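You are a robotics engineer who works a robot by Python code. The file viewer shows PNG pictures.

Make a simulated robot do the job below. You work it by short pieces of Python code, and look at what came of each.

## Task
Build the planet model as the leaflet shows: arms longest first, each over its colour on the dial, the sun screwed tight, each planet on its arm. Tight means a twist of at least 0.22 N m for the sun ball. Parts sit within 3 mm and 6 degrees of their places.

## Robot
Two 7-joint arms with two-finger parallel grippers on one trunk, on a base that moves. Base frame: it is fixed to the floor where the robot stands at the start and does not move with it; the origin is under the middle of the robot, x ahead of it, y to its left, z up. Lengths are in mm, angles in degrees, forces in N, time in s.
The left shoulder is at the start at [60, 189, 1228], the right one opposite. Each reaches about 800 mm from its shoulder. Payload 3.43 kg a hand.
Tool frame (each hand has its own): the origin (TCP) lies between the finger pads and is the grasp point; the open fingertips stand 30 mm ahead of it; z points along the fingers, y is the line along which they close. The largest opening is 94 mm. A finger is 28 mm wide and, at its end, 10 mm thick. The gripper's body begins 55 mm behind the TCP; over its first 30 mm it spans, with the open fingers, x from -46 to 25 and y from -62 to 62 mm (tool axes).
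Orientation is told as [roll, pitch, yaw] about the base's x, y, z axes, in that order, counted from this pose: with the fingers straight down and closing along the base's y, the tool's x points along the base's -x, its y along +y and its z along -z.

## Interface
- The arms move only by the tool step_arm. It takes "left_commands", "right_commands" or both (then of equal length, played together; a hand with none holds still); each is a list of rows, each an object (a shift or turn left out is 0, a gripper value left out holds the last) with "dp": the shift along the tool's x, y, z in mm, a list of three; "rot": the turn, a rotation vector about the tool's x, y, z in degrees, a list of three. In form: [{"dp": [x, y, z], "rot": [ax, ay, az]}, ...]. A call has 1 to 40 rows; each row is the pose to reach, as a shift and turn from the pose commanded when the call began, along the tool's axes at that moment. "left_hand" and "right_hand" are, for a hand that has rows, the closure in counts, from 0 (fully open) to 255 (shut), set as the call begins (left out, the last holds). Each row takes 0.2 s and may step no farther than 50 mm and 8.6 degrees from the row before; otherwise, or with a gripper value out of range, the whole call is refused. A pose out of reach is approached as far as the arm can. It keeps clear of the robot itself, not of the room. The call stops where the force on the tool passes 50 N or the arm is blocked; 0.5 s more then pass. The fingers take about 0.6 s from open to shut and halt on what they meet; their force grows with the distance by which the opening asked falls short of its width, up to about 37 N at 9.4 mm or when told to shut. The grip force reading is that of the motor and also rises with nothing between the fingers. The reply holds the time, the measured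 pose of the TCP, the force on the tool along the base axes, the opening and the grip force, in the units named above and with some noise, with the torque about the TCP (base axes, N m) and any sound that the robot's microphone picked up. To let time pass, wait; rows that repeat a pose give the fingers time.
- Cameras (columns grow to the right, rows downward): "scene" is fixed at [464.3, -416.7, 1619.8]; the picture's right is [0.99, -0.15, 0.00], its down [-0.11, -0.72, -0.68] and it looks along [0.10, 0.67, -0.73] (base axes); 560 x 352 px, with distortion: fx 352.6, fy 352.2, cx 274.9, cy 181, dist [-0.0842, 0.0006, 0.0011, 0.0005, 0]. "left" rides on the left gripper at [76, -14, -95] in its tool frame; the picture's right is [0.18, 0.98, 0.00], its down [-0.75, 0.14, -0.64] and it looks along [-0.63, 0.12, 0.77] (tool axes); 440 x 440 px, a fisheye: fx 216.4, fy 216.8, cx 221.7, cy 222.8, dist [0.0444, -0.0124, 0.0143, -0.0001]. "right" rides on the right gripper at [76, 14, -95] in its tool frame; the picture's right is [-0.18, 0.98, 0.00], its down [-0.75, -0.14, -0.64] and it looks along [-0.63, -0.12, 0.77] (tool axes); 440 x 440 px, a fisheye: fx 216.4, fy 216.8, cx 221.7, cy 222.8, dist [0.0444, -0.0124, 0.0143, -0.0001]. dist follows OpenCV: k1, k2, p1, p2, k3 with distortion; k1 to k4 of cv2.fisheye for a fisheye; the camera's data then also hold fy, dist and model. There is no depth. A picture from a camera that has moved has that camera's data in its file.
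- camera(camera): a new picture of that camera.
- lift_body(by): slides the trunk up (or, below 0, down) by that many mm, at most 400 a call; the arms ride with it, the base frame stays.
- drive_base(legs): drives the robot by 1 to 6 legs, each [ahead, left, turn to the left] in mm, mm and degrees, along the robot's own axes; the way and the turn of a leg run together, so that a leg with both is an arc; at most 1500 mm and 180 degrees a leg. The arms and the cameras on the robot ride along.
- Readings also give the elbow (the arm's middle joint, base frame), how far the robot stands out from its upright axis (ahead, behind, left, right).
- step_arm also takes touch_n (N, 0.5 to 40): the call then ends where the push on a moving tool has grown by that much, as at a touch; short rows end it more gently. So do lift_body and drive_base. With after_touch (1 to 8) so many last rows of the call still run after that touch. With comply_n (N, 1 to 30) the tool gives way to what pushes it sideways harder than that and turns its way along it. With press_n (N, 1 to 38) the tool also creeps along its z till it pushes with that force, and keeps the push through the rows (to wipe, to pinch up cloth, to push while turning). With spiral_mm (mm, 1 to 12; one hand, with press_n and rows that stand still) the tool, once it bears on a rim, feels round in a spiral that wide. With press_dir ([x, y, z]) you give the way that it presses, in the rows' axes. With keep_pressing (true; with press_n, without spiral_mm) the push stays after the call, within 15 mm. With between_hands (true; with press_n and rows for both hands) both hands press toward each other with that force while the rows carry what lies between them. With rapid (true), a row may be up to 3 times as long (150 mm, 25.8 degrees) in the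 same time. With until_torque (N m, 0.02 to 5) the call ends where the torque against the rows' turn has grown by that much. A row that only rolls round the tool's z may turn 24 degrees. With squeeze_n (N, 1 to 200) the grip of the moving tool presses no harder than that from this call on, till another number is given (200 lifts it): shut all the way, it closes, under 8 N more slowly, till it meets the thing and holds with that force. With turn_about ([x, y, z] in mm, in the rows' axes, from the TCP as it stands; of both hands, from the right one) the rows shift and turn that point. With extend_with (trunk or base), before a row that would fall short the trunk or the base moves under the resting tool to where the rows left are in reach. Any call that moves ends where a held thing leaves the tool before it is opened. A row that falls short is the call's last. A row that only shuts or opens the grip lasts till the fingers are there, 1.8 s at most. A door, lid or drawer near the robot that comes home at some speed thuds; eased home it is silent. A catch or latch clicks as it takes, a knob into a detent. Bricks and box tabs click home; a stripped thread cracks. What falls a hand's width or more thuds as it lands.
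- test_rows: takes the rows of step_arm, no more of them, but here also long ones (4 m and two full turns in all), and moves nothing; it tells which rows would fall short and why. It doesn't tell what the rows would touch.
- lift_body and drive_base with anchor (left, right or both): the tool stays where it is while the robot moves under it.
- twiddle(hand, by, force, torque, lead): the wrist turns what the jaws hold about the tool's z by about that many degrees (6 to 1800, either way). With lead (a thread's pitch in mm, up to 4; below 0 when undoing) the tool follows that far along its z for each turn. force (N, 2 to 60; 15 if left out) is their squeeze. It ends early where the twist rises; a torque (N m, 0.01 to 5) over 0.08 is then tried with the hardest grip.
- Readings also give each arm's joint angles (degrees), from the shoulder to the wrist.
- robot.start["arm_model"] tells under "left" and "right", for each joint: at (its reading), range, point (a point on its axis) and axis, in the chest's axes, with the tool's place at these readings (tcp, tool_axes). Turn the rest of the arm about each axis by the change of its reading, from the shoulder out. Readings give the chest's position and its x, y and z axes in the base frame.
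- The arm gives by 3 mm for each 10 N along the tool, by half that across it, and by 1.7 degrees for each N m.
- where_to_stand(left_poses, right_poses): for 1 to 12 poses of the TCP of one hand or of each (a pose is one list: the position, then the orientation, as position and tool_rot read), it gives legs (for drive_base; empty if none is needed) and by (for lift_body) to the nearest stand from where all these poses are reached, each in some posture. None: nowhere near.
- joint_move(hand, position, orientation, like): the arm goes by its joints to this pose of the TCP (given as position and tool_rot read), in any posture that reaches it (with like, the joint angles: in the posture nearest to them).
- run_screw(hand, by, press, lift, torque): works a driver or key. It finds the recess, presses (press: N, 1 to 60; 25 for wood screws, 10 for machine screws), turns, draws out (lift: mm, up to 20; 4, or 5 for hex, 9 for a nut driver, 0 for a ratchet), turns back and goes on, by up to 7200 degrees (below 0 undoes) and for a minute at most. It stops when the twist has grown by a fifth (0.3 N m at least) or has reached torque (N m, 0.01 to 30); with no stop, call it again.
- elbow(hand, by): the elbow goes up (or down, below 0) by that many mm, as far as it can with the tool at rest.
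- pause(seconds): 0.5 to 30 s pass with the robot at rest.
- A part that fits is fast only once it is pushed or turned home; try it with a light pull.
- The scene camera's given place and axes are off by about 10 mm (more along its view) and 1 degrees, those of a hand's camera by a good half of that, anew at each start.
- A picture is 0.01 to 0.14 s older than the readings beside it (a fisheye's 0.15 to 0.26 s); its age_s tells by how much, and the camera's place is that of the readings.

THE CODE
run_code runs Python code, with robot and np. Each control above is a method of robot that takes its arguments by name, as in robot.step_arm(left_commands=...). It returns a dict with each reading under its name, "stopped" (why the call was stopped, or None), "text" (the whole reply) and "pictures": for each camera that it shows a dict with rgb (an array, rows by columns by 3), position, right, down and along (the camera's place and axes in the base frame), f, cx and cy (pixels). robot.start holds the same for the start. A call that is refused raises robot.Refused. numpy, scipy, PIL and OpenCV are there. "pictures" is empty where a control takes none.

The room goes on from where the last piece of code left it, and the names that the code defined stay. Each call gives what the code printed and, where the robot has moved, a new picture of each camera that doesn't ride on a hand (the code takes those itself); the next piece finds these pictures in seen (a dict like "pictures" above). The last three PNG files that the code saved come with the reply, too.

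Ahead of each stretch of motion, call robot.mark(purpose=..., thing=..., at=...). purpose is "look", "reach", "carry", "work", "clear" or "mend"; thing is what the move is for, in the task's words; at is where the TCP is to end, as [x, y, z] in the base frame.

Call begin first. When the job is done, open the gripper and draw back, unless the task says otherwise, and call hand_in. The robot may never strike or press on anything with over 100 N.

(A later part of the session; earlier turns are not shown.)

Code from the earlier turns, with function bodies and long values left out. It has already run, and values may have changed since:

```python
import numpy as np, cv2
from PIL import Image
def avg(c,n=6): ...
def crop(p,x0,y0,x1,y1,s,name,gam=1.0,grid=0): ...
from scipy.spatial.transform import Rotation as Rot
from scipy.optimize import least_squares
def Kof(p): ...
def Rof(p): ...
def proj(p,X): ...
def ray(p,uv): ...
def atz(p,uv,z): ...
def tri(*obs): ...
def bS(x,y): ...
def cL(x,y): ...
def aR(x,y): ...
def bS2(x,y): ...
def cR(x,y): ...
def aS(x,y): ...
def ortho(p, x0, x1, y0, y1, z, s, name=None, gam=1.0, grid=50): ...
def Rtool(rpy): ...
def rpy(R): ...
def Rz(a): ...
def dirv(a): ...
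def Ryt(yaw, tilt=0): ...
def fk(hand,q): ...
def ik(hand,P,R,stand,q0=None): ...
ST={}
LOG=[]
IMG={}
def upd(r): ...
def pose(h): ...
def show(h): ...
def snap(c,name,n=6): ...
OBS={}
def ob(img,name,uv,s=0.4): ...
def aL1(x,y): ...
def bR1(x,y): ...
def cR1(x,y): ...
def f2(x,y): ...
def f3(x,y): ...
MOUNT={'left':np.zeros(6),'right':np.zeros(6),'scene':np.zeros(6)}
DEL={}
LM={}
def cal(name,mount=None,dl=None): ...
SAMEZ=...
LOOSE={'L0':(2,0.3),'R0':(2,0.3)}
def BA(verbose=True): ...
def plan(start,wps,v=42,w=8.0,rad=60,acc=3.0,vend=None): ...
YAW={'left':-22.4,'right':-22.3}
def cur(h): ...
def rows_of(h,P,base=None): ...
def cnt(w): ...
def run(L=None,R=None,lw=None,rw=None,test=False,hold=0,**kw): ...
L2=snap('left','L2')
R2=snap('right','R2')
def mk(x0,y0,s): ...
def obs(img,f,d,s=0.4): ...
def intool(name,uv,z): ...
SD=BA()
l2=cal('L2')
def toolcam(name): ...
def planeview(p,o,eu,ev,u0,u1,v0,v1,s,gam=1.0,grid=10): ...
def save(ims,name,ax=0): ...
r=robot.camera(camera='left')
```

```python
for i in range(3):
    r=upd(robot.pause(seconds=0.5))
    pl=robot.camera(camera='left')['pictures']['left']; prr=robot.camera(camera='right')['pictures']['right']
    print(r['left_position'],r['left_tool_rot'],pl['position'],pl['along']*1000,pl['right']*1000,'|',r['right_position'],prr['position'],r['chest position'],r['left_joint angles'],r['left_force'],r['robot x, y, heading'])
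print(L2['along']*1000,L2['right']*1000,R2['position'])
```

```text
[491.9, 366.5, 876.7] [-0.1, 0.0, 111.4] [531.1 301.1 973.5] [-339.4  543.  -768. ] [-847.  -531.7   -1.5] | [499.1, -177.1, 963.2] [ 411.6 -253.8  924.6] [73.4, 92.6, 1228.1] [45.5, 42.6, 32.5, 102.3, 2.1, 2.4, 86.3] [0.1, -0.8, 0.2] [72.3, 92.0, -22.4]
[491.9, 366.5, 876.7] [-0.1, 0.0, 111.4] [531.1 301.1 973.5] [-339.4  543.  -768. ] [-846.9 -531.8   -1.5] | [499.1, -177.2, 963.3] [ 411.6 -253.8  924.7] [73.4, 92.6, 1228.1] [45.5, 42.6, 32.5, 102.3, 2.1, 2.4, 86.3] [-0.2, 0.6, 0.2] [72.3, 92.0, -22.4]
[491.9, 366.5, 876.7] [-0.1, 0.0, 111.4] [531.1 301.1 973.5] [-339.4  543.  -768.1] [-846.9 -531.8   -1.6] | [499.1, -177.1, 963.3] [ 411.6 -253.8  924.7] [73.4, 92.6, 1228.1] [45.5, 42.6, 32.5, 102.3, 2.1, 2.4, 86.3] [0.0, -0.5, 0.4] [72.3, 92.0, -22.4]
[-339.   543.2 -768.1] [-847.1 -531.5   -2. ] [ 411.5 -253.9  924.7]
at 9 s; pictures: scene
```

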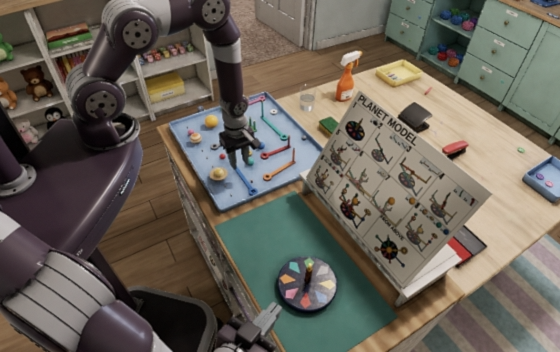

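```python
from scipy.ndimage import map_coordinates, gaussian_filter1d
def Mnom(h):
    s=1 if h=='left' else -1
    al=np.array([-0.6303,0.1177*s,0.7674]); al/=np.linalg.norm(al); ri=np.array([al[1]*s,-al[0]*s,0])*s; ri=np.array([0.1835*s,0.983,0]); ri-=al*(ri@al); ri/=np.linalg.norm(ri)
    return np.array([ri,np.cross(al,ri),al]).T,np.array([76,-14*s,-95.])
def campose(p,h):
    M,t=Mnom(h); R=Rof(p)@M.T; return p['position']-R@t,R
def pose(h): return campose(robot.camera(camera=h)['pictures'][h],h)
def cur(h):
    p,R=pose(h); a=np.r_[p,rpy(R)]; a[5]+=360*np.round((YAW[h]-a[5])/360); return a
def snap(c,name,n=6):
    p=avg(c,n)
    if c!='scene': p['tcp'],p['Rt']=campose(p,c); p['w']=ST[c+'_width']
    p['cam']=c; IMG[name]=p; return p
for n,p in IMG.items():
    if p['cam']!='scene': p['tcp'],p['Rt']=campose(p,p['cam']); print(n,p['tcp'],rpy(p['Rt']))
FING=[('L2',mk(160,150,8)(252,160),mk(160,150,8)(711,240)),('L1',f3(421,487),f3(886,572))]
def BA(verbose=True,show_imgs=None):
    cntn={}
    for k in OBS: cntn[k[1]]=cntn.get(k[1],0)+1
    names=sorted(n for n,c in cntn.items() if c>=2); imgs=sorted({k[0] for k in OBS if k[1] in names})
    for n in names:
        if n not in LM: LM[n]=tri(*[(cal(k[0]),v[0]) for k,v in OBS.items() if k[1]==n])[0]
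    cams=['left','right','scene']; hi=[i for i in imgs if IMG[i]['cam']!='scene']
    x0=np.r_[np.concatenate([MOUNT[c] for c in cams]),np.concatenate([DEL.get(i,np.zeros(6)) for i in hi]),np.concatenate([LM[n] for n in names])]
    per={i:[(names.index(k[1]),v) for k,v in OBS.items() if k[0]==i and k[1] in names] for i in imgs}
    arr={i:([a for a,_ in per[i]],np.array([v[0] for _,v in per[i]]),np.array([v[1] for _,v in per[i]])[:,None]) for i in imgs}
    def un(x): return {c:x[6*i:6*i+6] for i,c in enumerate(cams)},{n:x[18+6*i:24+6*i] for i,n in enumerate(hi)},x[18+6*len(hi):].reshape(-1,3)
    grp=[[names.index(n) for n in g if n in names] for g in SAMEZ]
    def f(x):
        M,Dl,X=un(x); res=[]
        for i in imgs:
            p=cal(i,M[IMG[i]['cam']],Dl.get(i,np.zeros(6))); res.append(((proj(p,X[arr[i][0]])-arr[i][1])/arr[i][2]).ravel())
        for c in cams: res.append(M[c]/(np.array([5,5,10,.5,.5,.5]) if c!='scene' else np.array([8,8,15,1,1,1])))
        for i in hi:
            a,b=LOOSE.get(i,PRI); res.append(Dl[i]/np.array([a,a,min(a,0.5),min(b,.1),min(b,.1),b]))
        for g in grp:
            z=X[g,2]; res.append((z-z.mean())/0.2)
        for nm,a,b in FING:
            p=cal(nm,M[IMG[nm]['cam']],np.zeros(6)); o=p['Rt'].T@(p['position']-p['tcp']); y=0
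            for uv in(a,b):
                d=p['Rt'].T@ray(p,uv); y+=(o+d*(29.5-o[2])/d[2])[1]/2
            res.append([y/0.35])
        return np.concatenate(res)
    s=least_squares(f,x0,loss='soft_l1',f_scale=2.0,x_scale='jac',max_nfev=15)
    M,Dl,X=un(s.x); MOUNT.update(M); DEL.update(Dl); LM.update({n:X[i] for i,n in enumerate(names)})
    cov=np.linalg.pinv(s.jac.T@s.jac); sd=np.sqrt(np.diag(cov))
    if verbose:
        print('cost',round(s.cost,1))
        for i,c in enumerate(cams): print(c,MOUNT[c],'sd',sd[6*i:6*i+6])
        for i in (show_imgs or imgs):
            e=np.linalg.norm(proj(cal(i),X[arr[i][0]])-arr[i][1],axis=1)
            print(i,DEL.get(i,''),'rms %.2f'%np.sqrt((e**2).mean()),[(names[per[i][j][0]],float(round(e[j],1))) for j in np.where(e>1.0)[0]])
    return dict(zip(names,sd[18+6*len(hi):].reshape(-1,3)))
PRI=(0.4,0.08)
SD=BA()
def edge_find(p,uv,nrm,rng=3.0,sign=None,minmag=4):
    t=np.arange(-rng-1.5,rng+1.51,0.25); P=uv[:,None,:]+t[None,:,None]*nrm[:,None,:]
    prof=np.stack([map_coordinates(p['rgb'][...,c],[P[...,1],P[...,0]],order=3 if False else 1,mode='nearest') for c in range(3)],-1)
    g=gaussian_filter1d(prof,2.5,axis=1,order=1,mode='nearest')*4
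    m=np.linalg.norm(g,axis=2) if sign is None else np.maximum(g@np.array(sign,float),0)
    m=m*(np.abs(t)<=rng+.3); mw=m*np.exp(-0.5*(t/(rng*1.2))**2); j=np.clip(mw.argmax(1),2,len(t)-3); i=np.arange(len(uv))
    for _ in range(3): j=np.clip(j+np.stack([m[i,j-1],m[i,j],m[i,j+1]],1).argmax(1)-1,2,len(t)-3)
    a,b,c=m[i,j-1],m[i,j],m[i,j+1]; off=t[j]+0.25*np.clip(0.5*(a-c)/(a-2*b+c-1e-9),-1,1)
    ok=(b>minmag)&(np.abs(off)<rng)&(uv[:,0]>2)&(uv[:,1]>2)&(uv[:,0]<p['rgb'].shape[1]-3)&(uv[:,1]<p['rgb'].shape[0]-3)
    return off,ok
def efit(cams,model,x0,sig,rngs=(4,2.5,1.5,1.5),sign=None,mask=None,minmag=4):
    """model(x,cam)->(X,T) points and tangents; sig prior sd (0 = fixed)"""
    if isinstance(cams,dict): cams=[cams]
    x0=np.array(x0,float); sig=np.array(sig,float); fr=sig>0; x=x0.copy()
    for rng in rngs:
        data=[]
        for p in cams:
            X,T=model(x,p); uv=proj(p,X); tt=proj(p,X+0.05*T)-uv; tt/=np.linalg.norm(tt,axis=1)[:,None]; nr=np.c_[tt[:,1],-tt[:,0]]
            off,ok=edge_find(p,uv,nr,rng,sign,minmag)
            if mask is not None: ok&=mask(p,X,uv)
            data.append((uv+off[:,None]*nr,nr,ok))
        def f(z):
            y=x.copy(); y[fr]=z
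            return np.concatenate([(((proj(p,model(y,p)[0])-e)*nr).sum(1)/0.3)[ok] for p,(e,nr,ok) in zip(cams,data)]+[(z-x0[fr])/sig[fr]])
        s=least_squares(f,x[fr],loss='cauchy',f_scale=1.2); x[fr]=s.x
    r=f(s.x)[:-fr.sum()]*0.3
    return x,dict(n=len(r),mad=float(np.round(np.median(np.abs(r)),2)),inl=float(np.round((np.abs(r)<0.5).mean(),2)),data=data)
def circ(c,r,n=48,a0=0,a1=360):
    a=np.radians(np.linspace(a0,a1,n,endpoint=False)); u=np.c_[np.cos(a),np.sin(a),0*a]; return np.array(c)+r*u,np.c_[-u[:,1],u[:,0],0*a]
def seg(a,b,n):
    a=np.array(a,float); b=np.array(b,float); t=np.linspace(0,1,n)[:,None]; return a+(b-a)*t,np.tile((b-a)/np.linalg.norm(b-a),(n,1))
def cat(L): return np.vstack([a for a,_ in L]),np.vstack([b for _,b in L])
def square(c,h,ang,n=7,fr=0.72):
    return cat([seg(np.array(c)+h*dirv(ang+k*90)-fr*h*dirv(ang+k*90+90),np.array(c)+h*dirv(ang+k*90)+fr*h*dirv(ang+k*90+90),n) for k in range(4)])
def armmodel(sq,b0,b1,ring=True):
    def m(x,p):  # x,y,ztop,dir,R,halfhole,halfbar,bar dz
        c=x[:3]; d=dirv(x[3]); e=dirv(x[3]+90); L=[square(c,x[5],x[3]+sq)]
        if ring: L.append(circ(c,x[4],36,x[3]+35,x[3]+325))
        if b1>b0:
            for s in(1,-1): L.append(seg(c+b0*d+s*x[6]*e+[0,0,x[7]],c+b1*d+s*x[6]*e+[0,0,x[7]],int((b1-b0)/3)))
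        return cat(L)
    return m
def overlay(p,Xs,name=None,s=8,pad=15,gam=1.0,box=None,flip=False):
    uv=proj(p,Xs)
    if box is None:
        x0,y0=np.maximum(np.floor(uv.min(0)-pad).astype(int),0); x1,y1=np.ceil(uv.max(0)+pad).astype(int)
    else: x0,y0,x1,y1=box
    c=crop(p,x0,y0,x1,y1,s,'/tmp/_.png',gam,10)
    for u,v in uv: cv2.circle(c,(int(round((u-x0+.5)*s)),int(round((v-y0+.5)*s))),1,(255,0,255),-1)
    if flip: c=c[::-1,::-1]
    if name: Image.fromarray(c).save(name)
    return c
l2=cal('L2')
m=armmodel(0,18,140); xb,inf=efit(l2,m,np.r_[LM['bluehub'],111.3,14,6.2,5,-3],[3,3,0,2,1,1,1,0]); print(xb,inf['mad'],inf['inl'])
m2=armmodel(45,18,100); xo,inf=efit(l2,m2,np.r_[LM['orhub'],30.7,14,6.2,5,-3],[3,3,0,2,1,1,1,0]); print(xo,inf['mad'],inf['inl'])
overlay(l2,np.vstack([m(xb,0)[0],m2(xo,0)[0]]),'a.png',6)
print(LM['bluehub'],LM['bluepin'],LM['bluebase'],LM['top'],cur('left'))
```

```text
L0 [ 172.4   527.11 1087.18] [-0.    0.01 -0.07]
R0 [ 348.92   27.97 1038.27] [-0.12 -0.03 -0.1 ]
L1 [ 431.67  512.39 1087.75] [ -0.08   0.1  -22.5 ]
R1 [ 403.18  -14.78 1038.07] [ -0.24   0.07 -22.53]
L2 [490.31 366.67 878.51] [ -0.13   0.04 111.53]
R2 [ 499.3  -177.88  963.55] [  0.14 -69.97  47.7 ]
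cost 51.7
left [ 3.11 -4.75 12.44 -0.5   0.31 -0.7 ] sd [0.41 1.01 1.74 0.13 0.12 0.14]
right [ 6.32 -6.6  11.53 -0.24 -0.22  0.14] sd [1.71 2.04 1.18 0.14 0.15 0.11]
scene [  7.03   4.05 -10.26  -0.36   0.78   0.56] sd [3.3  3.45 4.73 0.17 0.16 0.17]
L0 [ 2.34 -0.14  0.19 -0.04 -0.03  0.03] rms 0.33 []
L1 [ 0.01  0.03  0.14  0.01 -0.01  0.01] rms 0.26 [('mat4', 1.1)]
L2 [ 0.03 -0.09 -0.31 -0.01  0.01  0.  ] rms 0.21 []
R0 [ 0.8  -0.12 -0.24 -0.02 -0.    0.1 ] rms 0.36 [('mat3', 1.2)]
R1 [-0.11 -0.04  0.16 -0.    0.02  0.03] rms 0.39 []
R2 [-0.06  0.12  0.03  0.05  0.02 -0.  ] rms 0.39 [('bluepin', 1.1)]
S0  rms 0.39 [('pinkpin', 1.4)]
[523.18 311.7  775.26 110.92  14.32   6.     5.9   -3.  ] 0.19 0.8
[576.88 368.62 775.25  30.81  14.35   6.03   5.65  -3.  ] 0.06 1.0
[523.37 311.35 775.26] [464.17 464.15 862.93] [463.97 463.62 769.05] [623.15 -25.54 872.08] [490.35 366.64 878.42  -0.11   0.04 111.55]
at 9 s; pictures: _.png, a.png
```

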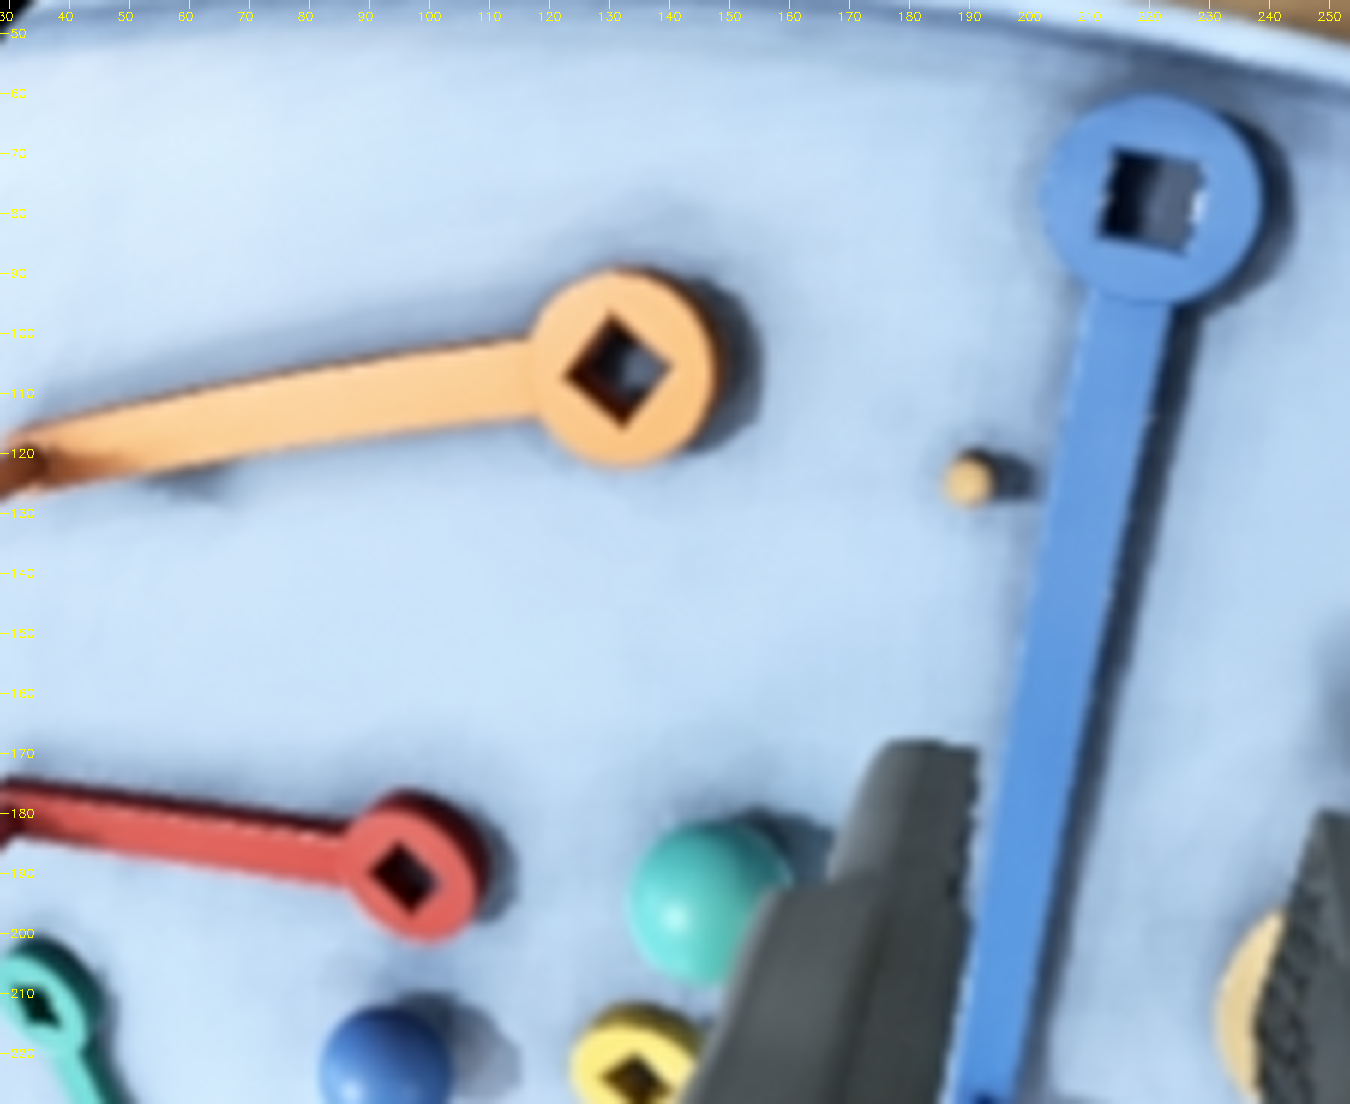

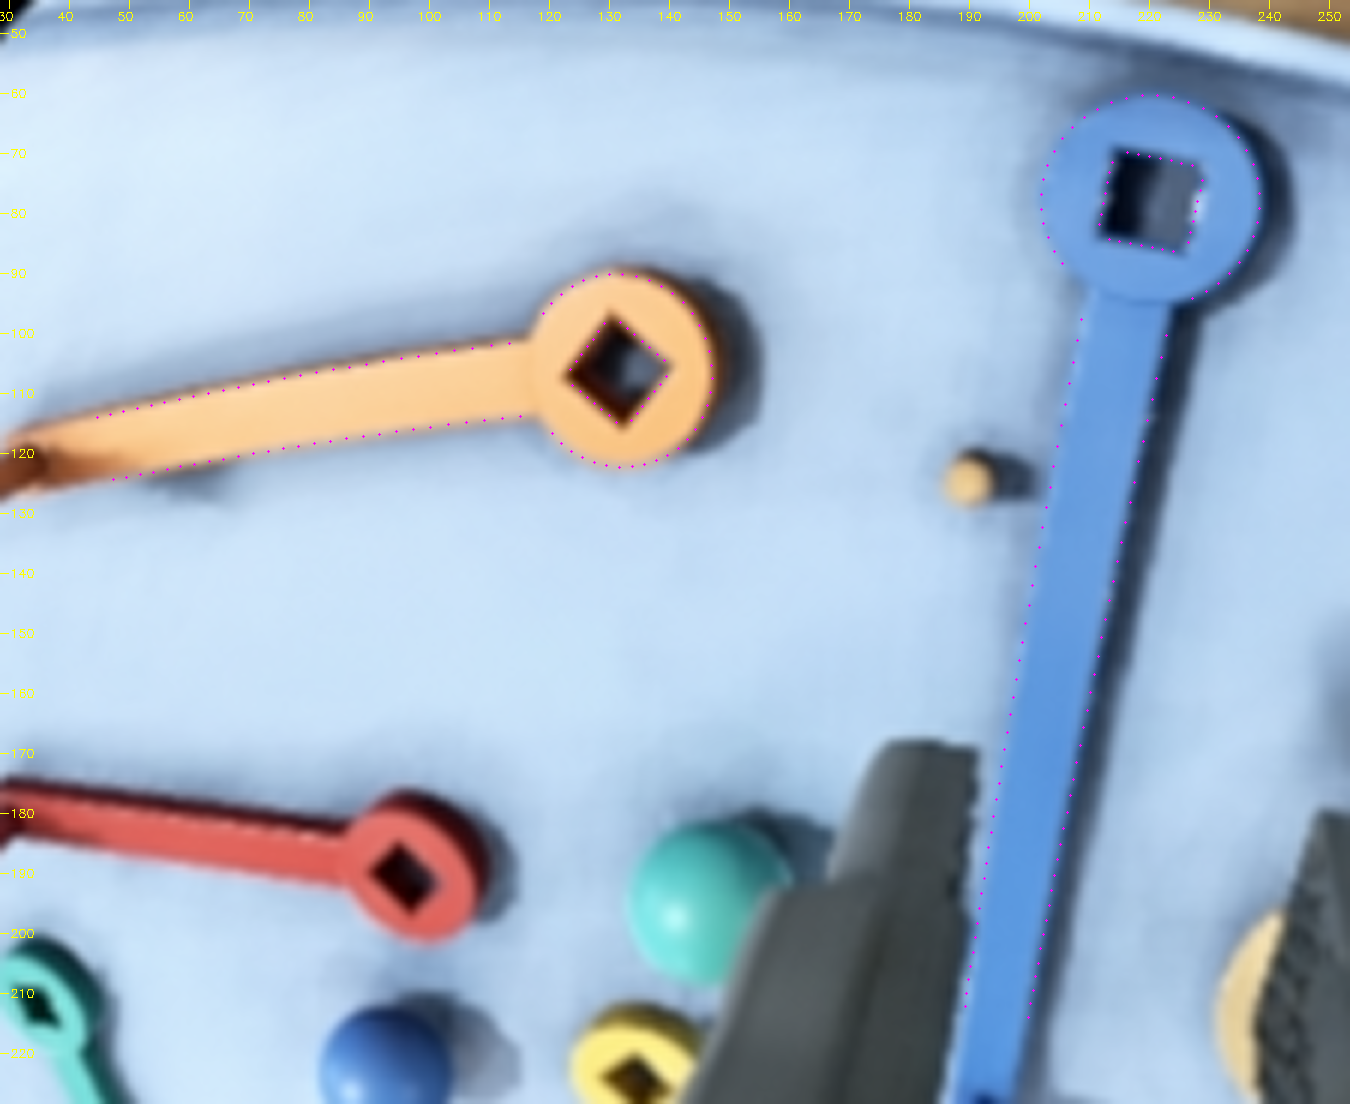

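```python
_crop=crop
def crop(p,x0,y0,x1,y1,s,name=None,gam=1.0,grid=0):
    a=np.asarray(p['rgb'] if isinstance(p,dict) else p,np.float32); a=255*(np.clip(a,0,255)/255)**gam
    c=np.ascontiguousarray(np.clip(cv2.resize(a[y0:y1,x0:x1],None,fx=s,fy=s,interpolation=cv2.INTER_CUBIC),0,255).astype(np.uint8))
    if grid:
        for x in range((x0//grid+1)*grid,x1,grid):
            X=int((x-x0+0.5)*s); cv2.line(c,(X,0),(X,8),(255,255,0),1); cv2.putText(c,str(x),(X-12,20),0,0.4,(255,255,0),1)
        for y in range((y0//grid+1)*grid,y1,grid):
            Y=int((y-y0+0.5)*s); cv2.line(c,(0,Y),(8,Y),(255,255,0),1); cv2.putText(c,str(y),(10,Y+4),0,0.4,(255,255,0),1)
    if name and not name.startswith('/tmp'): Image.fromarray(c).save(name)
    return c
def line(a,b,step):
    a=np.array(a,float); b=np.array(b,float); n=max(1,int(np.ceil(np.linalg.norm(b[:3]-a[:3])/step))); return [a+(b-a)*(i+1)/n for i in range(n)]
def dz(a,z): b=np.array(a,float); b[2]+=z; return b
def atZ(a,z): b=np.array(a,float); b[2]=z; return b
g=np.array([523.3,311.6,0])+66*dirv(111.1); G=np.array([g[0],g[1],803,0,0,111.1])
robot.mark(purpose='reach',thing='blue arm (longest)',at=[float(g[0]),float(g[1]),797])
run(plan(cur('left'),[atZ(G,840),G],v=30,rad=25,acc=2),lw=26)
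c=cur('left'); P=line(c,atZ(G,791),1.5)
r=run(P,touch_n=2); print(r['text'][:200]); print(cur('left'))
L3=snap('left','L3'); crop(L3,0,0,440,310,3,'a.png',1.1,20)
```

```text
left pos [500.2, 375.1, 801.3] rot [0.2, 0.0, 111.0] F [-0.2, 0.1, 0.2] M [-0.02, 0.01, 0.01] w 25.9 ff 0.1 q [46.1, 57.5, 32.5, 89.6, 1.6, 0.4, 85.8] stop None t 10.2
   err [ 0.01  0.59 -0.43  0.18 -0.09 -0.09]
left pos [500.2, 376.8, 796.5] rot [0.1, 0.0, 111.0] F [-0.3, 0.3, 0.5] M [0.0, -0.04, 0.0] w 25.9 ff 0.0 q [46.1, 58.6, 32.6, 88.6, 1.7, 0.2, 85.6] stop stopped in row 6 (left hand): the force on the tool changed by as much as was asked; the commanded pose now lies on the row's line, as far along as the tool got t 11.9
   err [ 1.21  2.31  4.76  0.07 -0.11 -0.12]
    ["stopped in row 6 (left hand): the force on the tool changed by as much as was asked; the commanded pose now lies on the row's line, as far along as the tool got"]
time: 11.9
left_position: [500.2, 376.8, 796.5]
left_tool_rot: [0.1, 0.0, 111.0]
left_force: [-0.3, 0.3, 0.5]
left_moment: [0.0, -0.04, 0.0]
left_width: 25.9
left_finger_force: 0.0
left_joint angles: 
[500.75 375.48 795.76   0.07  -0.11 110.98]
at 12 s; pictures: scene, a.png
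```

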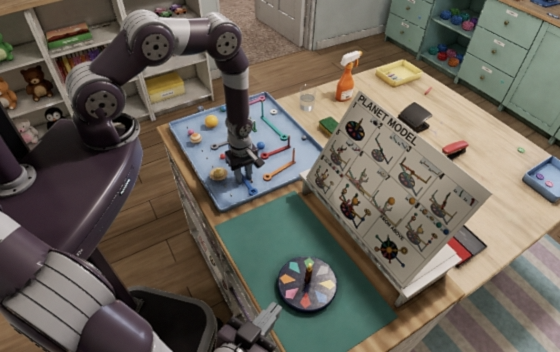

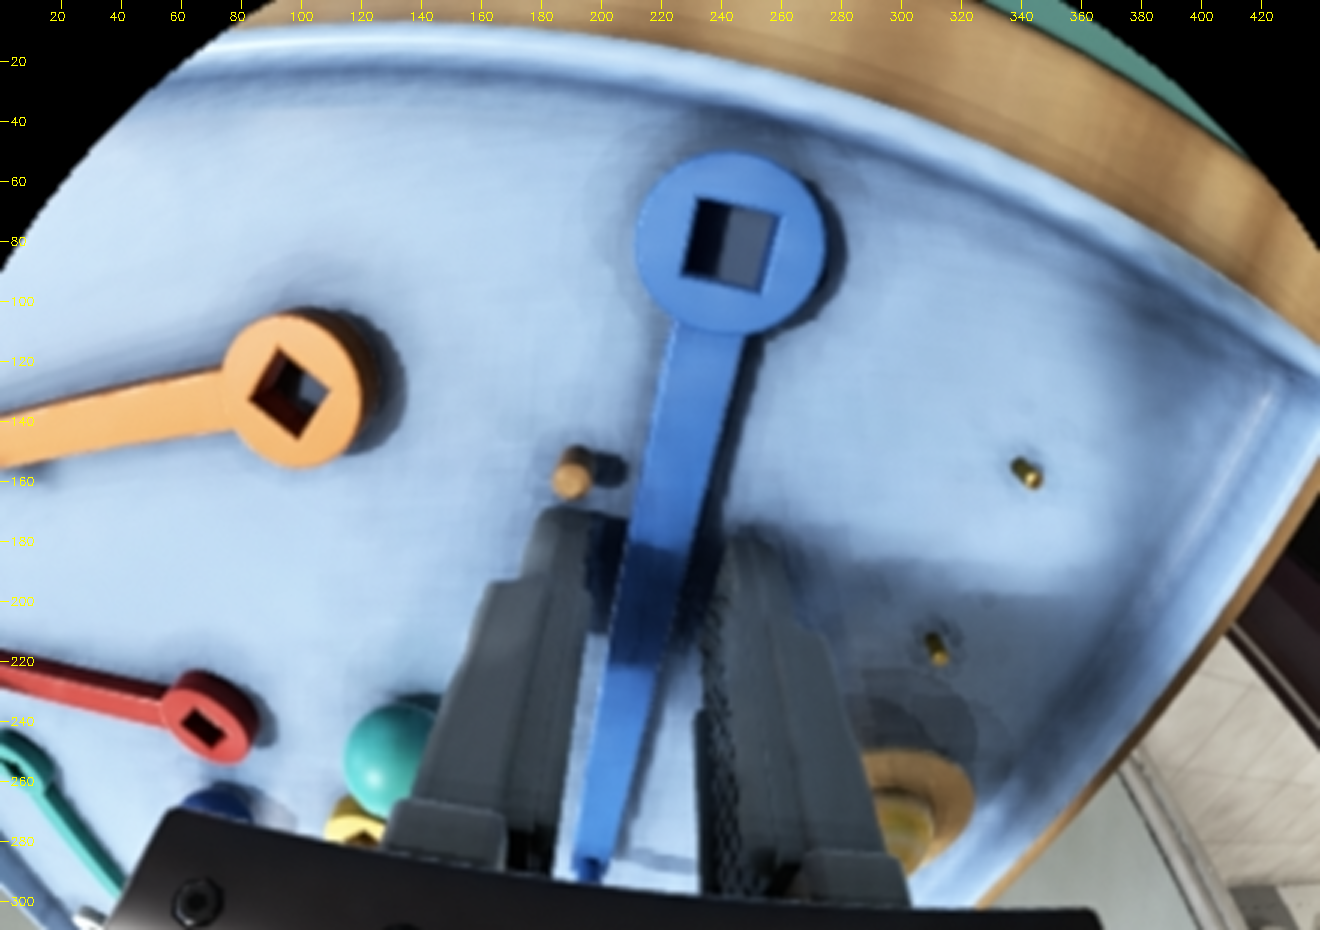

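```python
l3=cal('L3')
m=armmodel(0,18,45); xb3,inf=efit(l3,m,xb,[3,3,0,2,1,1,1,0],rngs=(6,3,1.5,1.5)); print(xb3,inf['mad'],inf['inl'])
m2=armmodel(45,18,60); xo3,inf=efit(l3,m2,xo,[3,3,0,2,1,1,1,0],rngs=(6,3,1.5,1.5)); print(xo3,inf['mad'],inf['inl'])
print(L3['Rt'].T@(xb3[:3]-L3['tcp']))
print(ST['chest position'],ST['chest axes'],ST['robot x, y, heading'],cur('right'),ST['right_position'])
for l in LOG[-3:]:
    h='left'; a,B,_=fk(h,np.array(l[h+'_joint angles'])); C=np.array(l['chest axes']).T; print(np.array(l['chest position'])+C@a,l['chest position'])
```

```text
[525.1  312.28 775.26 110.82  13.93   6.13   5.9   -3.  ] 0.15 0.84
[578.15 368.2  775.25  31.    14.09   6.03   5.76  -3.  ] 0.11 1.0
[67.76 -0.13 20.37]
[73.5, 92.6, 1228.1] [[0.924, -0.3823, -0.0017], [0.3823, 0.924, -0.0007], [0.0019, 0.0, 1.0]] [72.3, 92.0, -22.4] [ 499.41 -177.79  963.53    0.17  -69.96   47.66] [499.2, -177.1, 963.3]
[491.53 366.92 879.13] [73.4, 92.6, 1228.1]
[500.83 375.14 803.94] [73.4, 92.7, 1228.1]
[500.83 375.03 797.96] [73.5, 92.6, 1228.1]
at 12 s; pictures: none, as the robot has not moved
```

```python
EST={}; SIG={'left':0.5,'right':0.5}
def meas(h):
    p,R=pose(h); a,B,_=fk(h,np.array(ST[h+'_joint angles'])); C=np.array(ST['chest axes']).T
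    pf=np.array(ST['chest position'])+C@a+[0,0,-1.5]
    pos=0.4*p+0.28*np.array(ST[h+'_position'])+0.32*pf
    Rm=Rot.from_matrix([R,Rtool(ST[h+'_tool_rot']),C@B]).mean([0.45,0.35,0.2]).as_matrix()
    x=np.r_[pos,rpy(Rm)]; x[5]+=360*np.round((YAW[h]-x[5])/360); return x
def cur(h): return EST[h].copy()
for h in('left','right'): EST[h]=meas(h)
def track(h,P,stopped,free=False):
    YAW[h]=P[-1][5] if not stopped else YAW[h]
    prev=EST[h]
    if stopped or free:
        if stopped: YAW[h]=P[int(np.argmin([np.linalg.norm(x[:3]-np.array(ST[h+'_position'])) for x in P]))][5]
        m=meas(h); pred=m.copy(); s=1e3
        if stopped and not free and len(P)>1:
            Q=np.array([prev]+list(P)); best=None
            for a,b in zip(Q[:-1],Q[1:]):
                d=b[:3]-a[:3]
                if d@d<1e-9: continue
                t=np.clip((m[:3]-a[:3])@d/(d@d),0,1); c=a+(b-a)*t; e=np.linalg.norm(c[:3]-m[:3])
                if best is None or e<best[0]: best=(e,c)
            if best and best[0]<2.5: pred=best[1]; s=np.hypot(SIG[h],0.25)
        kr=0.6 if s<10 else 1
    else:
        m=meas(h); pred=np.array(P[-1],float); dist=np.linalg.norm(pred[:3]-prev[:3])+2*np.abs(pred[3:]-prev[3:]).max()
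        s=np.hypot(SIG[h],0.08+0.005*dist); kr=0.35 if dist<40 else 0.7
        if np.linalg.norm(m[:3]-pred[:3])>2.5: s=1e3; kr=1
    k=s*s/(s*s+0.45**2); e=pred.copy(); e[:3]+=k*(m[:3]-pred[:3]); e[3:]+=kr*(m[3:]-pred[3:])
    SIG[h]=np.sqrt(k)*0.45; EST[h]=e; return m
def run(L=None,R=None,lw=None,rw=None,test=False,hold=0,**kw):
    n=max(len(L or []),len(R or []))+hold; a={}
    for h,P,w in(('left',L,lw),('right',R,rw)):
        if P is not None:
            P=list(P)+[P[-1]]*(n-len(P)); a[h+'_commands']=rows_of(h,P)
            if w is not None and not test: a[h+'_hand']=cnt(w)
    if test:
        r=robot.test_rows(**a); print(n,'rows',r['text']); return r
    r=upd(robot.step_arm(**a,**kw))
    for h,P in(('left',L),('right',R)):
        if P is not None:
            m=track(h,P,bool(r['stopped']),free=any(k in kw for k in('press_n','comply_n','after_touch','extend_with')))
            print(h[0].upper(),'t',ST['time'],'est',EST[h],'meas-aim',m-P[-1],'F',ST[h+'_force'],'M',ST[h+'_moment'],'w',ST[h+'_width'],'ff',ST[h+'_finger_force'],'q',np.round(ST[h+'_joint angles']).astype(int),'chest z',ST['chest position'][2])
    extra=[l for l in r['text'].split('\n') if l.split(':')[0] not in robot.start or l.startswith(('sound','stopped'))]
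    if extra: print('   ',extra)
    return r
def snap(c,name,n=6):
    p=avg(c,n)
    if c!='scene':
        p['raw']=(p['position'],p['right'],p['down'],p['along'])
        e=EST[c]; p['tcp']=e[:3].copy(); p['Rt']=Rtool(e[3:]); M,t=Mnom(c); R=p['Rt']@M
        p.update(position=p['tcp']+p['Rt']@t,right=R[:,0],down=R[:,1],along=R[:,2]); p['w']=ST[c+'_width']
    p['cam']=c; IMG[name]=p; return cal(name)
print(EST)
robot.mark(purpose='reach',thing='blue arm (longest)',at=[500.6,375.6,797])
c=cur('left'); run([dz(c,0.7)],lw=0,squeeze_n=25,hold=3)
l4=snap('left','L4')
xb4,inf=efit(l4,armmodel(0,18,45),xb3,[3,3,0,2,1,1,1,0],rngs=(6,3,1.5,1.5)); print(xb4,inf['mad'],inf['inl'],l4['Rt'].T@(xb4[:3]-l4['tcp']))
crop(l4,120,30,340,310,4,'a.png',1.1,20);
```

```text
{'left': array([500.62, 375.71, 796.19,   0.07,  -0.06, 110.98]), 'right': array([ 499.69, -177.65,  963.65,    0.09,  -69.94,   47.71])}
L t 13.7 est [499.7  373.33 796.21  -0.11  -0.1  111.06] meas-aim [-0.92 -2.37 -0.68 -0.17 -0.03  0.08] F [-0.5, 0.2, -0.2] M [0.01, 0.04, 0.0] w 11.0 ff 24.0 q [46 56 36 87  2  1 85] chest z 1223.3
    ['left_mean force: [0.04, 0.18, -0.23]', 'right_mean force: [0.19, -0.18, -0.27]', "left joints allow a turn about the tool's z of: [360.0, -240.0]"]
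[523.84 310.41 775.26 110.86  14.04   6.14   6.01  -3.  ] 0.13 0.88 [67.43  0.12 20.83]
at 14 s; pictures: scene, a.png
```

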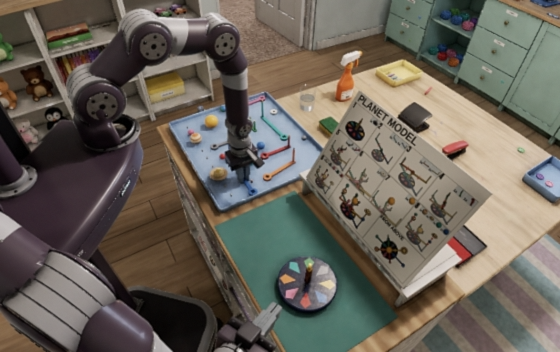

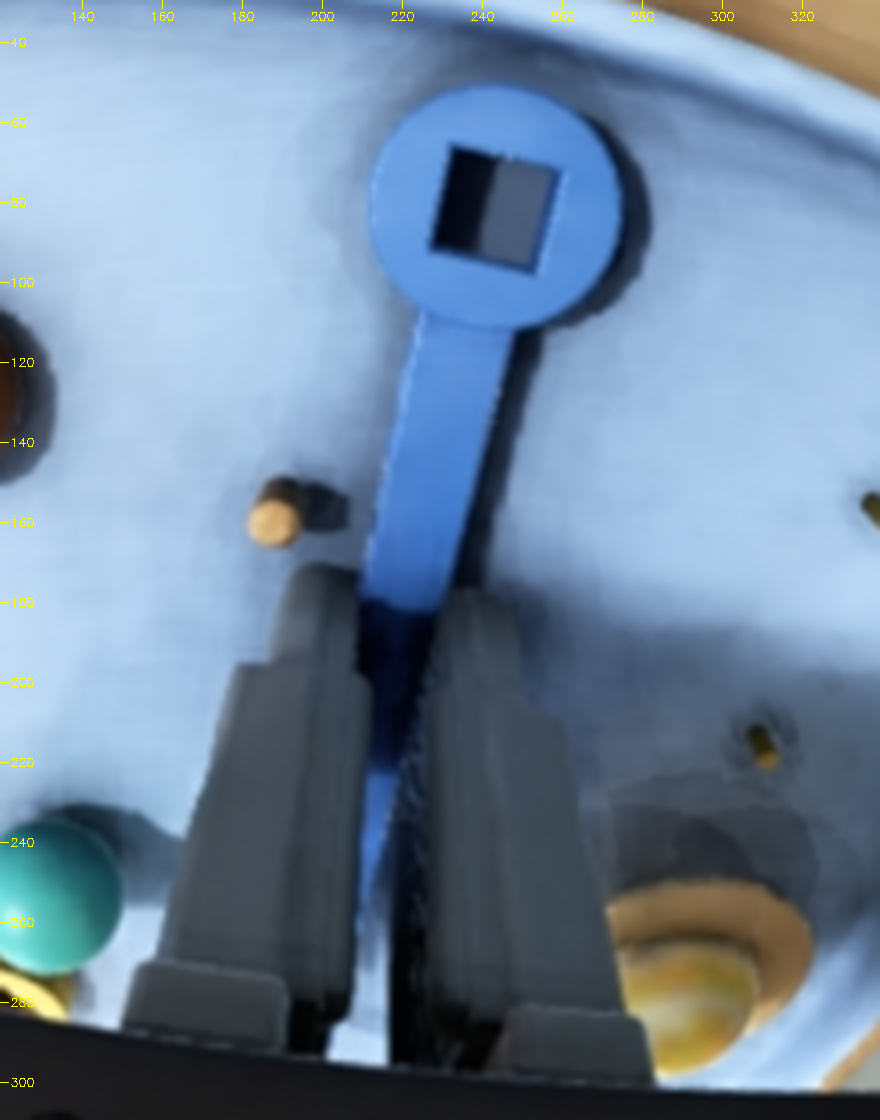

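```python
for l in LOG[-4:]:
    h='left'; a,B,_=fk(h,np.array(l[h+'_joint angles'])); C=np.array(l['chest axes']).T; print(np.array(l['chest position'])+C@a,l['left_position'],l['chest position'],l['robot x, y, heading'],l['right_position'],l['trunk travel left (down, up)'],l['chest axes'][2],a)
print(pose('left')[0],pose('right')[0])
xo4,inf=efit(l4,m2,xo3,[3,3,0,2,1,1,1,0],rngs=(6,3,1.5,1.5)); print(xo4,inf['mad'],inf['inl'])
r3=snap('right','R3')
a=cv2.cvtColor(R2['rgb'][5:120,150:270],cv2.COLOR_RGB2GRAY); b=cv2.cvtColor(r3['rgb'][5:120,150:270],cv2.COLOR_RGB2GRAY)
W=np.eye(2,3,dtype=np.float32); print(cv2.findTransformECC(a,b,W,cv2.MOTION_TRANSLATION,(3,100,1e-6)))
print(LOG[-1]['text'])
```

```text
[491.53 366.92 879.13] [491.9, 366.5, 876.7] [73.4, 92.6, 1228.1] [72.3, 92.0, -22.4] [499.1, -177.1, 963.3] [-800.0, 190.0] [0.0018, 0.0, 1.0] [ 282.08  413.59 -348.2 ]
[500.83 375.14 803.94] [500.2, 375.1, 801.3] [73.4, 92.7, 1228.1] [72.3, 92.0, -22.4] [499.1, -177.1, 963.3] [-800.0, 190.0] [0.0019, 0.0, 1.0] [ 287.73  424.72 -423.33]
[500.83 375.03 797.96] [500.2, 376.8, 796.5] [73.5, 92.6, 1228.1] [72.3, 92.0, -22.4] [499.2, -177.1, 963.3] [-800.0, 190.0] [0.0019, 0.0, 1.0] [ 287.66  424.68 -429.36]
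[500.08 373.46 797.22] [499.0, 374.1, 796.3] [72.5, 91.7, 1223.3] [72.3, 92.0, -22.4] [499.2, -177.1, 963.3] [-800.0, 190.0] [0.0019, 0.0001, 1.0] [ 288.12  424.19 -425.25]
[499.89 372.69 796.54] [ 499.51 -177.79  963.53]
[578.02 367.31 775.25  31.04  14.17   6.06   5.79  -3.  ] 0.11 1.0
(0.9990095191846052, array([[ 1.  ,  0.  , -0.01],
       [ 0.  ,  1.  , -0.  ]], dtype=float32))
time: 13.7
left_position: [499.0, 374.1, 796.3]
left_tool_rot: [-0.1, -0.1, 111.2]
left_force: [-0.5, 0.2, -0.2]
left_mean force: [0.04, 0.18, -0.23]
left_moment: [0.01, 0.04, 0.0]
left_width: 11.0
left_finger_force: 24.0
left_joint angles: [46.0, 56.0, 36.1, 86.9, 2.2, 0.8, 85.3]
left_elbow: [461.5, 360.5, 1274.5]
right_position: [499.2, -177.1, 963.3]
right_tool_rot: [0.0, -69.9, 47.7]
right_force: [-0.1, 1.1, 0.2]
right_mean force: [0.19, -0.18, -0.27]
right_moment: [-0.01, 0.02, 0.02]
right_width: 1.2
right_finger_force: 0.0
right_joint angles: [11.7, 42.5, 58.4, 59.1, -89.7, -68.5, 21.4]
right_elbow: [264.0, -249.2, 1277.3]
left joints allow a turn about the tool's z of: [360.0, -240.0]
trunk travel left (down, up): [-800.0, 190.0]
robot x, y, heading: [72.3, 92.0, -22.4]
stands out: [531.0, 254.0, 486.0, 319.0]
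chest position: [72.5, 91.7, 1223.3]
chest axes: [[0.924, -0.3823, -0.0017], [0.3823, 0.924, -0.0008], [0.0019, 0.0001, 1.0]]
at 14 s; pictures: none, as the robot has not moved
```

```python
def track(h,P,stopped,free=False):
    if not stopped: YAW[h]=P[-1][5]
    else: YAW[h]=P[int(np.argmin([np.linalg.norm(x[:3]-np.array(ST[h+'_position'])) for x in P]))][5]
    prev=EST[h]; m=meas(h); SM=0.7
    if stopped or free:
        pred=m.copy(); s=1e3
        if stopped and not free and len(P)>1:
            Q=np.array([prev]+list(P)); best=None
            for a,b in zip(Q[:-1],Q[1:]):
                d=b[:3]-a[:3]
                if d@d<1e-9: continue
                t=np.clip((m[:3]-a[:3])@d/(d@d),0,1); c=a+(b-a)*t; e=np.linalg.norm(c[:3]-m[:3])
                if best is None or e<best[0]: best=(e,c)
            if best and best[0]<3.5: pred=best[1]; s=np.hypot(SIG[h],0.2)
        kr=0.4 if s<10 else 1
    else:
        pred=np.array(P[-1],float); dist=np.linalg.norm(pred[:3]-prev[:3])+2*np.abs(pred[3:]-prev[3:]).max()
        s=np.hypot(SIG[h],0.05+0.004*dist); kr=0.3 if dist<40 else 0.6
        if np.linalg.norm(m[:3]-pred[:3])>4: s=1e3; kr=1
    k=s*s/(s*s+SM**2); e=pred.copy(); e[:3]+=k*(m[:3]-pred[:3]); e[3:]+=kr*(m[3:]-pred[3:])
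    SIG[h]=np.sqrt(k)*SM; EST[h]=e; return m
EST['left'][:3]=[499.7,374.2,796.6]; EST['left'][3:]=[0,-0.07,111.05]
def kites(x,sel=range(8)):
    c=x[:3]; L=[]
    for k in sel:
        d=dirv(x[3]+45*k); e=dirv(x[3]+45*k+90); V=[c+x[4]*d,c+x[6]*d+x[7]*e,c+x[5]*d,c+x[6]*d-x[7]*e]
        for i in range(4):
            a,b=V[i],V[(i+1)%4]; f0,f1=(0.25,0.85) if i==0 else ((0.15,0.75) if i==3 else (0.22,0.78))
            L.append(seg(a+(b-a)*f0,a+(b-a)*f1,8 if i in(0,3) else 4))
    return cat(L)
def postmask(c):
    def mk_(p,X,uv):
        a=proj(p,[c,c+[0,0,90]]); d=a[1]-a[0]; t=np.clip((uv-a[0])@d/(d@d),0,1); w=np.linalg.norm(proj(p,c+[0,0,45]+9*p['right'])-proj(p,c+[0,0,45]))
        return np.linalg.norm(uv-a[0]-t[:,None]*d,axis=1)>w+1.5
    return mk_
c0=np.mean([LM[k] for k in('or_o','ye_o','bl_o','tl_o','rd_o','gr_o','pk_o','gy_o')],0)
XD=np.r_[c0,-62,28,73,57,12]
for n in('R0','R1','R2','S0'):
    x,inf=efit(cal(n),lambda x,p:kites(x),XD,[3,3,0,2,2,2,2,2],mask=postmask(c0),rngs=(2.5,1.5,1.5)); print(n,x,inf['mad'],inf['inl'])
    if n=='R2': XD=x
r2=cal('R2')
def postmodel(x,p): # x,y,z0,ang,half,hsq,rtip,htop
    c=x[:3]; v=c-p['position']; v[2]=0; v/=np.linalg.norm(v); e=np.array([-v[1],v[0],0])
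    cs=[c+x[4]*2**.5*dirv(x[3]+45+90*k) for k in range(4)]; s=[(q-c)@e for q in cs]; L=[]
    for q in(cs[np.argmax(s)],cs[np.argmin(s)]): L.append(seg(q+[0,0,28],q+[0,0,x[5]-4],20))
    for sg in(1,-1): L.append(seg(c+sg*x[6]*e+[0,0,x[5]+5],c+sg*x[6]*e+[0,0,x[7]-3],8))
    return cat(L)
xp,inf=efit(r2,postmodel,np.r_[XD[:4],5.8,70,3,89],[1,1,0,0,1,0,1,0]); print(xp,inf['mad'],inf['inl'])
pts_=np.vstack([kites(XD)[0],postmodel(xp,r2)[0],square(xp[:3]+[0,0,70],xp[4],xp[3],5,1)[0],circ(xp[:3]+[0,0,89],3,12)[0]])
overlay(r2,pts_,'a.png',10,8,0.7);
```

```text
R0 [623.28 -25.6  782.59 -62.51  28.36  72.32  59.16  13.81] 0.09 1.0
R1 [623.5  -25.43 782.59 -62.62  28.66  72.42  59.02  13.69] 0.12 0.89
R2 [623.19 -25.32 782.59 -62.48  28.75  72.56  59.44  13.9 ] 0.08 1.0
S0 [623.26 -25.3  782.59 -62.52  28.94  72.75  59.12  13.94] 0.08 0.98
[623.11 -25.25 782.59 -62.48   5.88  70.     3.07  89.  ] 0.16 0.86
at 14 s; pictures: a.png
```

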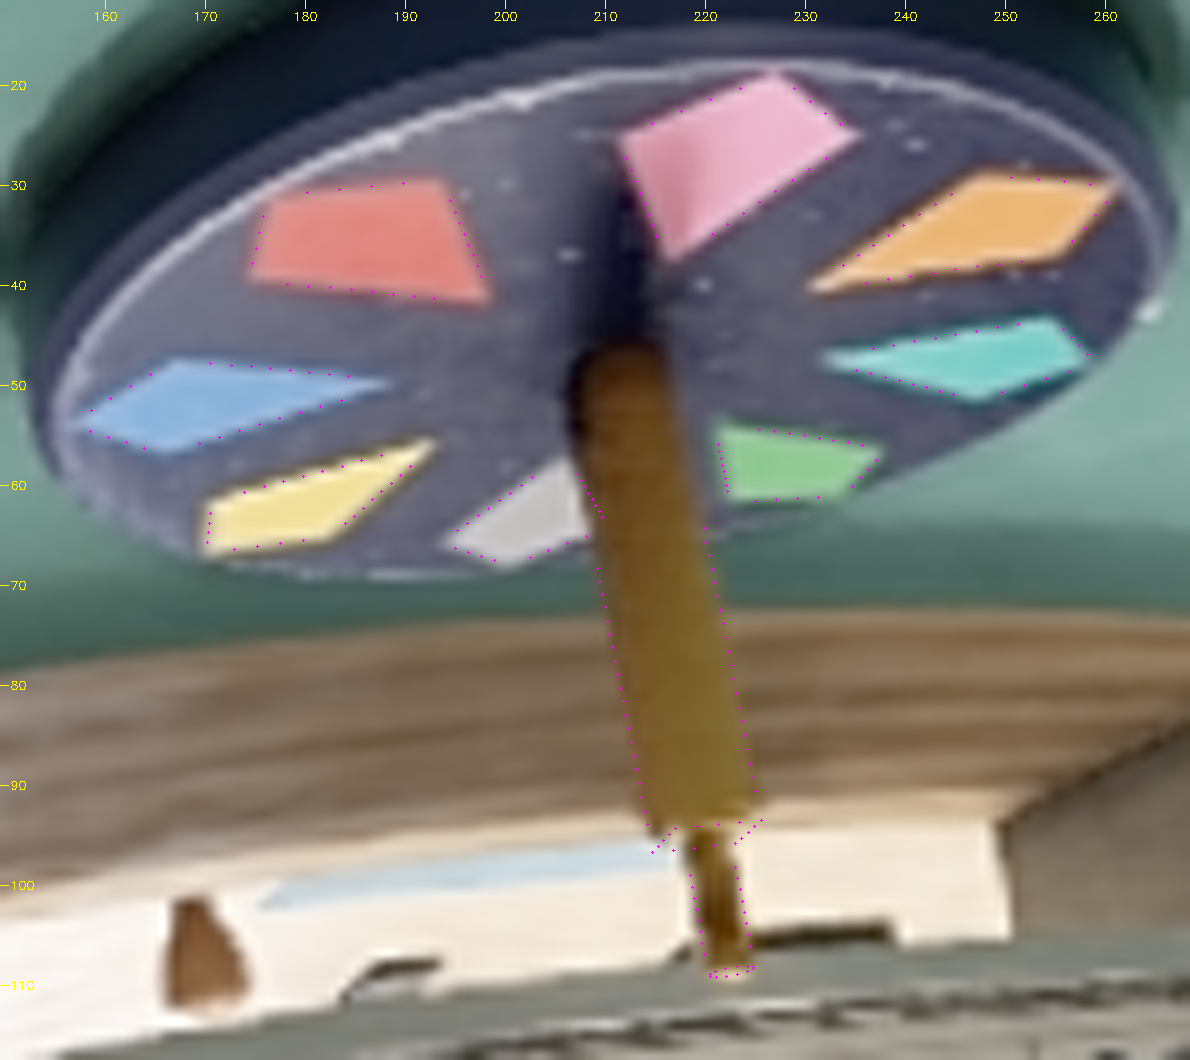

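```python
POST=np.array([623.2,-25.3,782.6]); DANG=-62.5
r1=cal('R1'); s0=cal('S0'); l1=cal('L1'); r0=cal('R0'); l0=cal('L0')
n_=dirv(22.4); t_=dirv(112.4)
zt=LM['mat1'][2]-2
for P in [atz(r1,f3(492,737),zt),atz(r1,f3(1060,50),zt),atz(r1,f3(760,385),zt),atz(l1,f3(228,365),zt),LM['mat1'],LM['mat4']]: print('edge',P,P@n_)
for P in [atz(r1,f3(700,270),0),atz(r1,f3(785,178),0),atz(r1,f3(600,405),0),atz(r0,f2(525,178),0),atz(r0,f2(343,285),0),atz(l0,f2(518,190),0)]: print('floor',P,P@n_)
for P in [atz(r1,f3(759,152),20),atz(r1,f3(768,110),120)]: print('base',P,P@n_)
BL=tri((s0,aS(68,590)),(r1,cR1(426,698)),(l1,f3(422,768)),(r2,f3(866,330)))
BRr=tri((s0,aS(648,1250)),(r2,f3(333,404))); TRr=tri((s0,aS(1182,686)),(r2,f3(428,715))); print(BL,BRr,TRr)
print(tri((s0,aS(25,555)),(r1,cR1(457,645)),(l1,f3(440,740)),(r2,f3(897,321))))
tg=POST+67.4*dirv(DANG)
for z in(1223,1190):
  for zz in(815,912): print(z,zz,ik('left',[tg[0],tg[1],zz],Ryt(DANG),(72.5,92,-22.5,z)))
P=plan(cur('left'),[atZ(cur('left'),905),[tg[0],tg[1],925,0,0,DANG],[tg[0],tg[1],814,0,0,DANG]])
run(P,test=True)
for n in ['tealhub','tealpin','greenhub','pinkhub','pinkpin','washer','merc','earth','sun','moon']: print(n,LM[n],LM[n]@n_,LM[n]@t_)
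crop(r1,190,0,370,140,7,'a.png',0.7,10);
```

```text
edge [ 578.   -295.85  759.95] 421.6474025649426
edge [361.35 257.01 759.95] 432.02112519282974
edge [452.    19.87 759.95] 425.4645661667229
edge [371.56 215.61 759.95] 425.68668579832917
edge [393.04 204.08 761.95] 441.15650144068
edge [ 565.51 -249.02  761.95] 427.9419173006205
floor [457.57  12.99   0.  ] 427.9891063947113
floor [398.01 207.3    0.  ] 446.9763302185094
floor [ 559.84 -257.73    0.  ] 419.3848061711612
floor [407.43 217.39   0.  ] 459.53212765463246
floor [ 596.   -295.36    0.  ] 438.47558648343846
floor [201.37 722.49   0.  ] 461.4964638993362
base [342.18 190.84  20.  ] 389.07979875202557
base [297.03 218.54 120.  ] 357.9024887740423
(array([683.8 , 271.49, 852.66]), array([1.96, 1.19, 2.17, 1.04])) (array([ 830.39, -113.83,  851.14]), array([0.24, 0.24])) (array([ 966.95,  -63.33, 1110.99]), array([1.36, 1.36]))
(array([665.92, 297.14, 847.74]), array([3.42, 0.54, 2.06, 2.27]))
1223 815 (array([-13.2 , 103.25, -12.35,  34.78,   0.13,  53.  , -26.88]), np.float64(3.4471697807724215), np.float64(1.3315727945126576))
1223 912 (array([-13.19,  85.34, -12.35,  53.54,   0.13,  53.  , -26.9 ]), np.float64(0.937403844066496), np.float64(0.4787812743135526))
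1190 815 (array([-13.2 ,  96.83, -12.35,  41.93,   0.13,  53.  , -26.88]), np.float64(1.376193509016403), np.float64(0.6046817407976655))
1190 912 (array([-13.18,  79.85, -12.35,  58.51,   0.13,  53.  , -26.9 ]), np.float64(1.8736679011757589), np.float64(1.0025152289539843))
29 rows left hand would fall short: row 28, 29 (row 28: joint 6 at its end (1 is at the shoulder); short by 20.0 mm and 0.0 degrees; the last pose is in reach with the trunk moved by -50.0 mm; with extend_with the robot looks for a place from which the rows are in reach)
tealhub [669.16 560.36 775.26] 832.2075444571593 263.0855107009732
tealpin [606.97 694.45 853.43] 825.8077105489641 410.74698302815847
greenhub [516.   721.18 775.24] 751.8851187093088 470.1305663732628
pinkhub [622.98 823.94 775.25] 889.9537384424896 524.3669291318413
pinkpin [560.64 794.6  806.55] 821.1322467044178 521.0000601556565
washer [656.96 724.41 774.02] 883.4444110260588 419.40139517849883
merc [740.87 541.85 775.6 ] 891.4529040627598 218.6387451215221
earth [456.94 766.88 779.66] 714.6981783209097 534.8940516570208
sun [406.2  677.29 790.61] 633.6456067899973 471.39990300926564
moon [479.23 685.88 776.5 ] 704.438413854567 451.50848817496416
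at 14 s; pictures: scene, a.png
```

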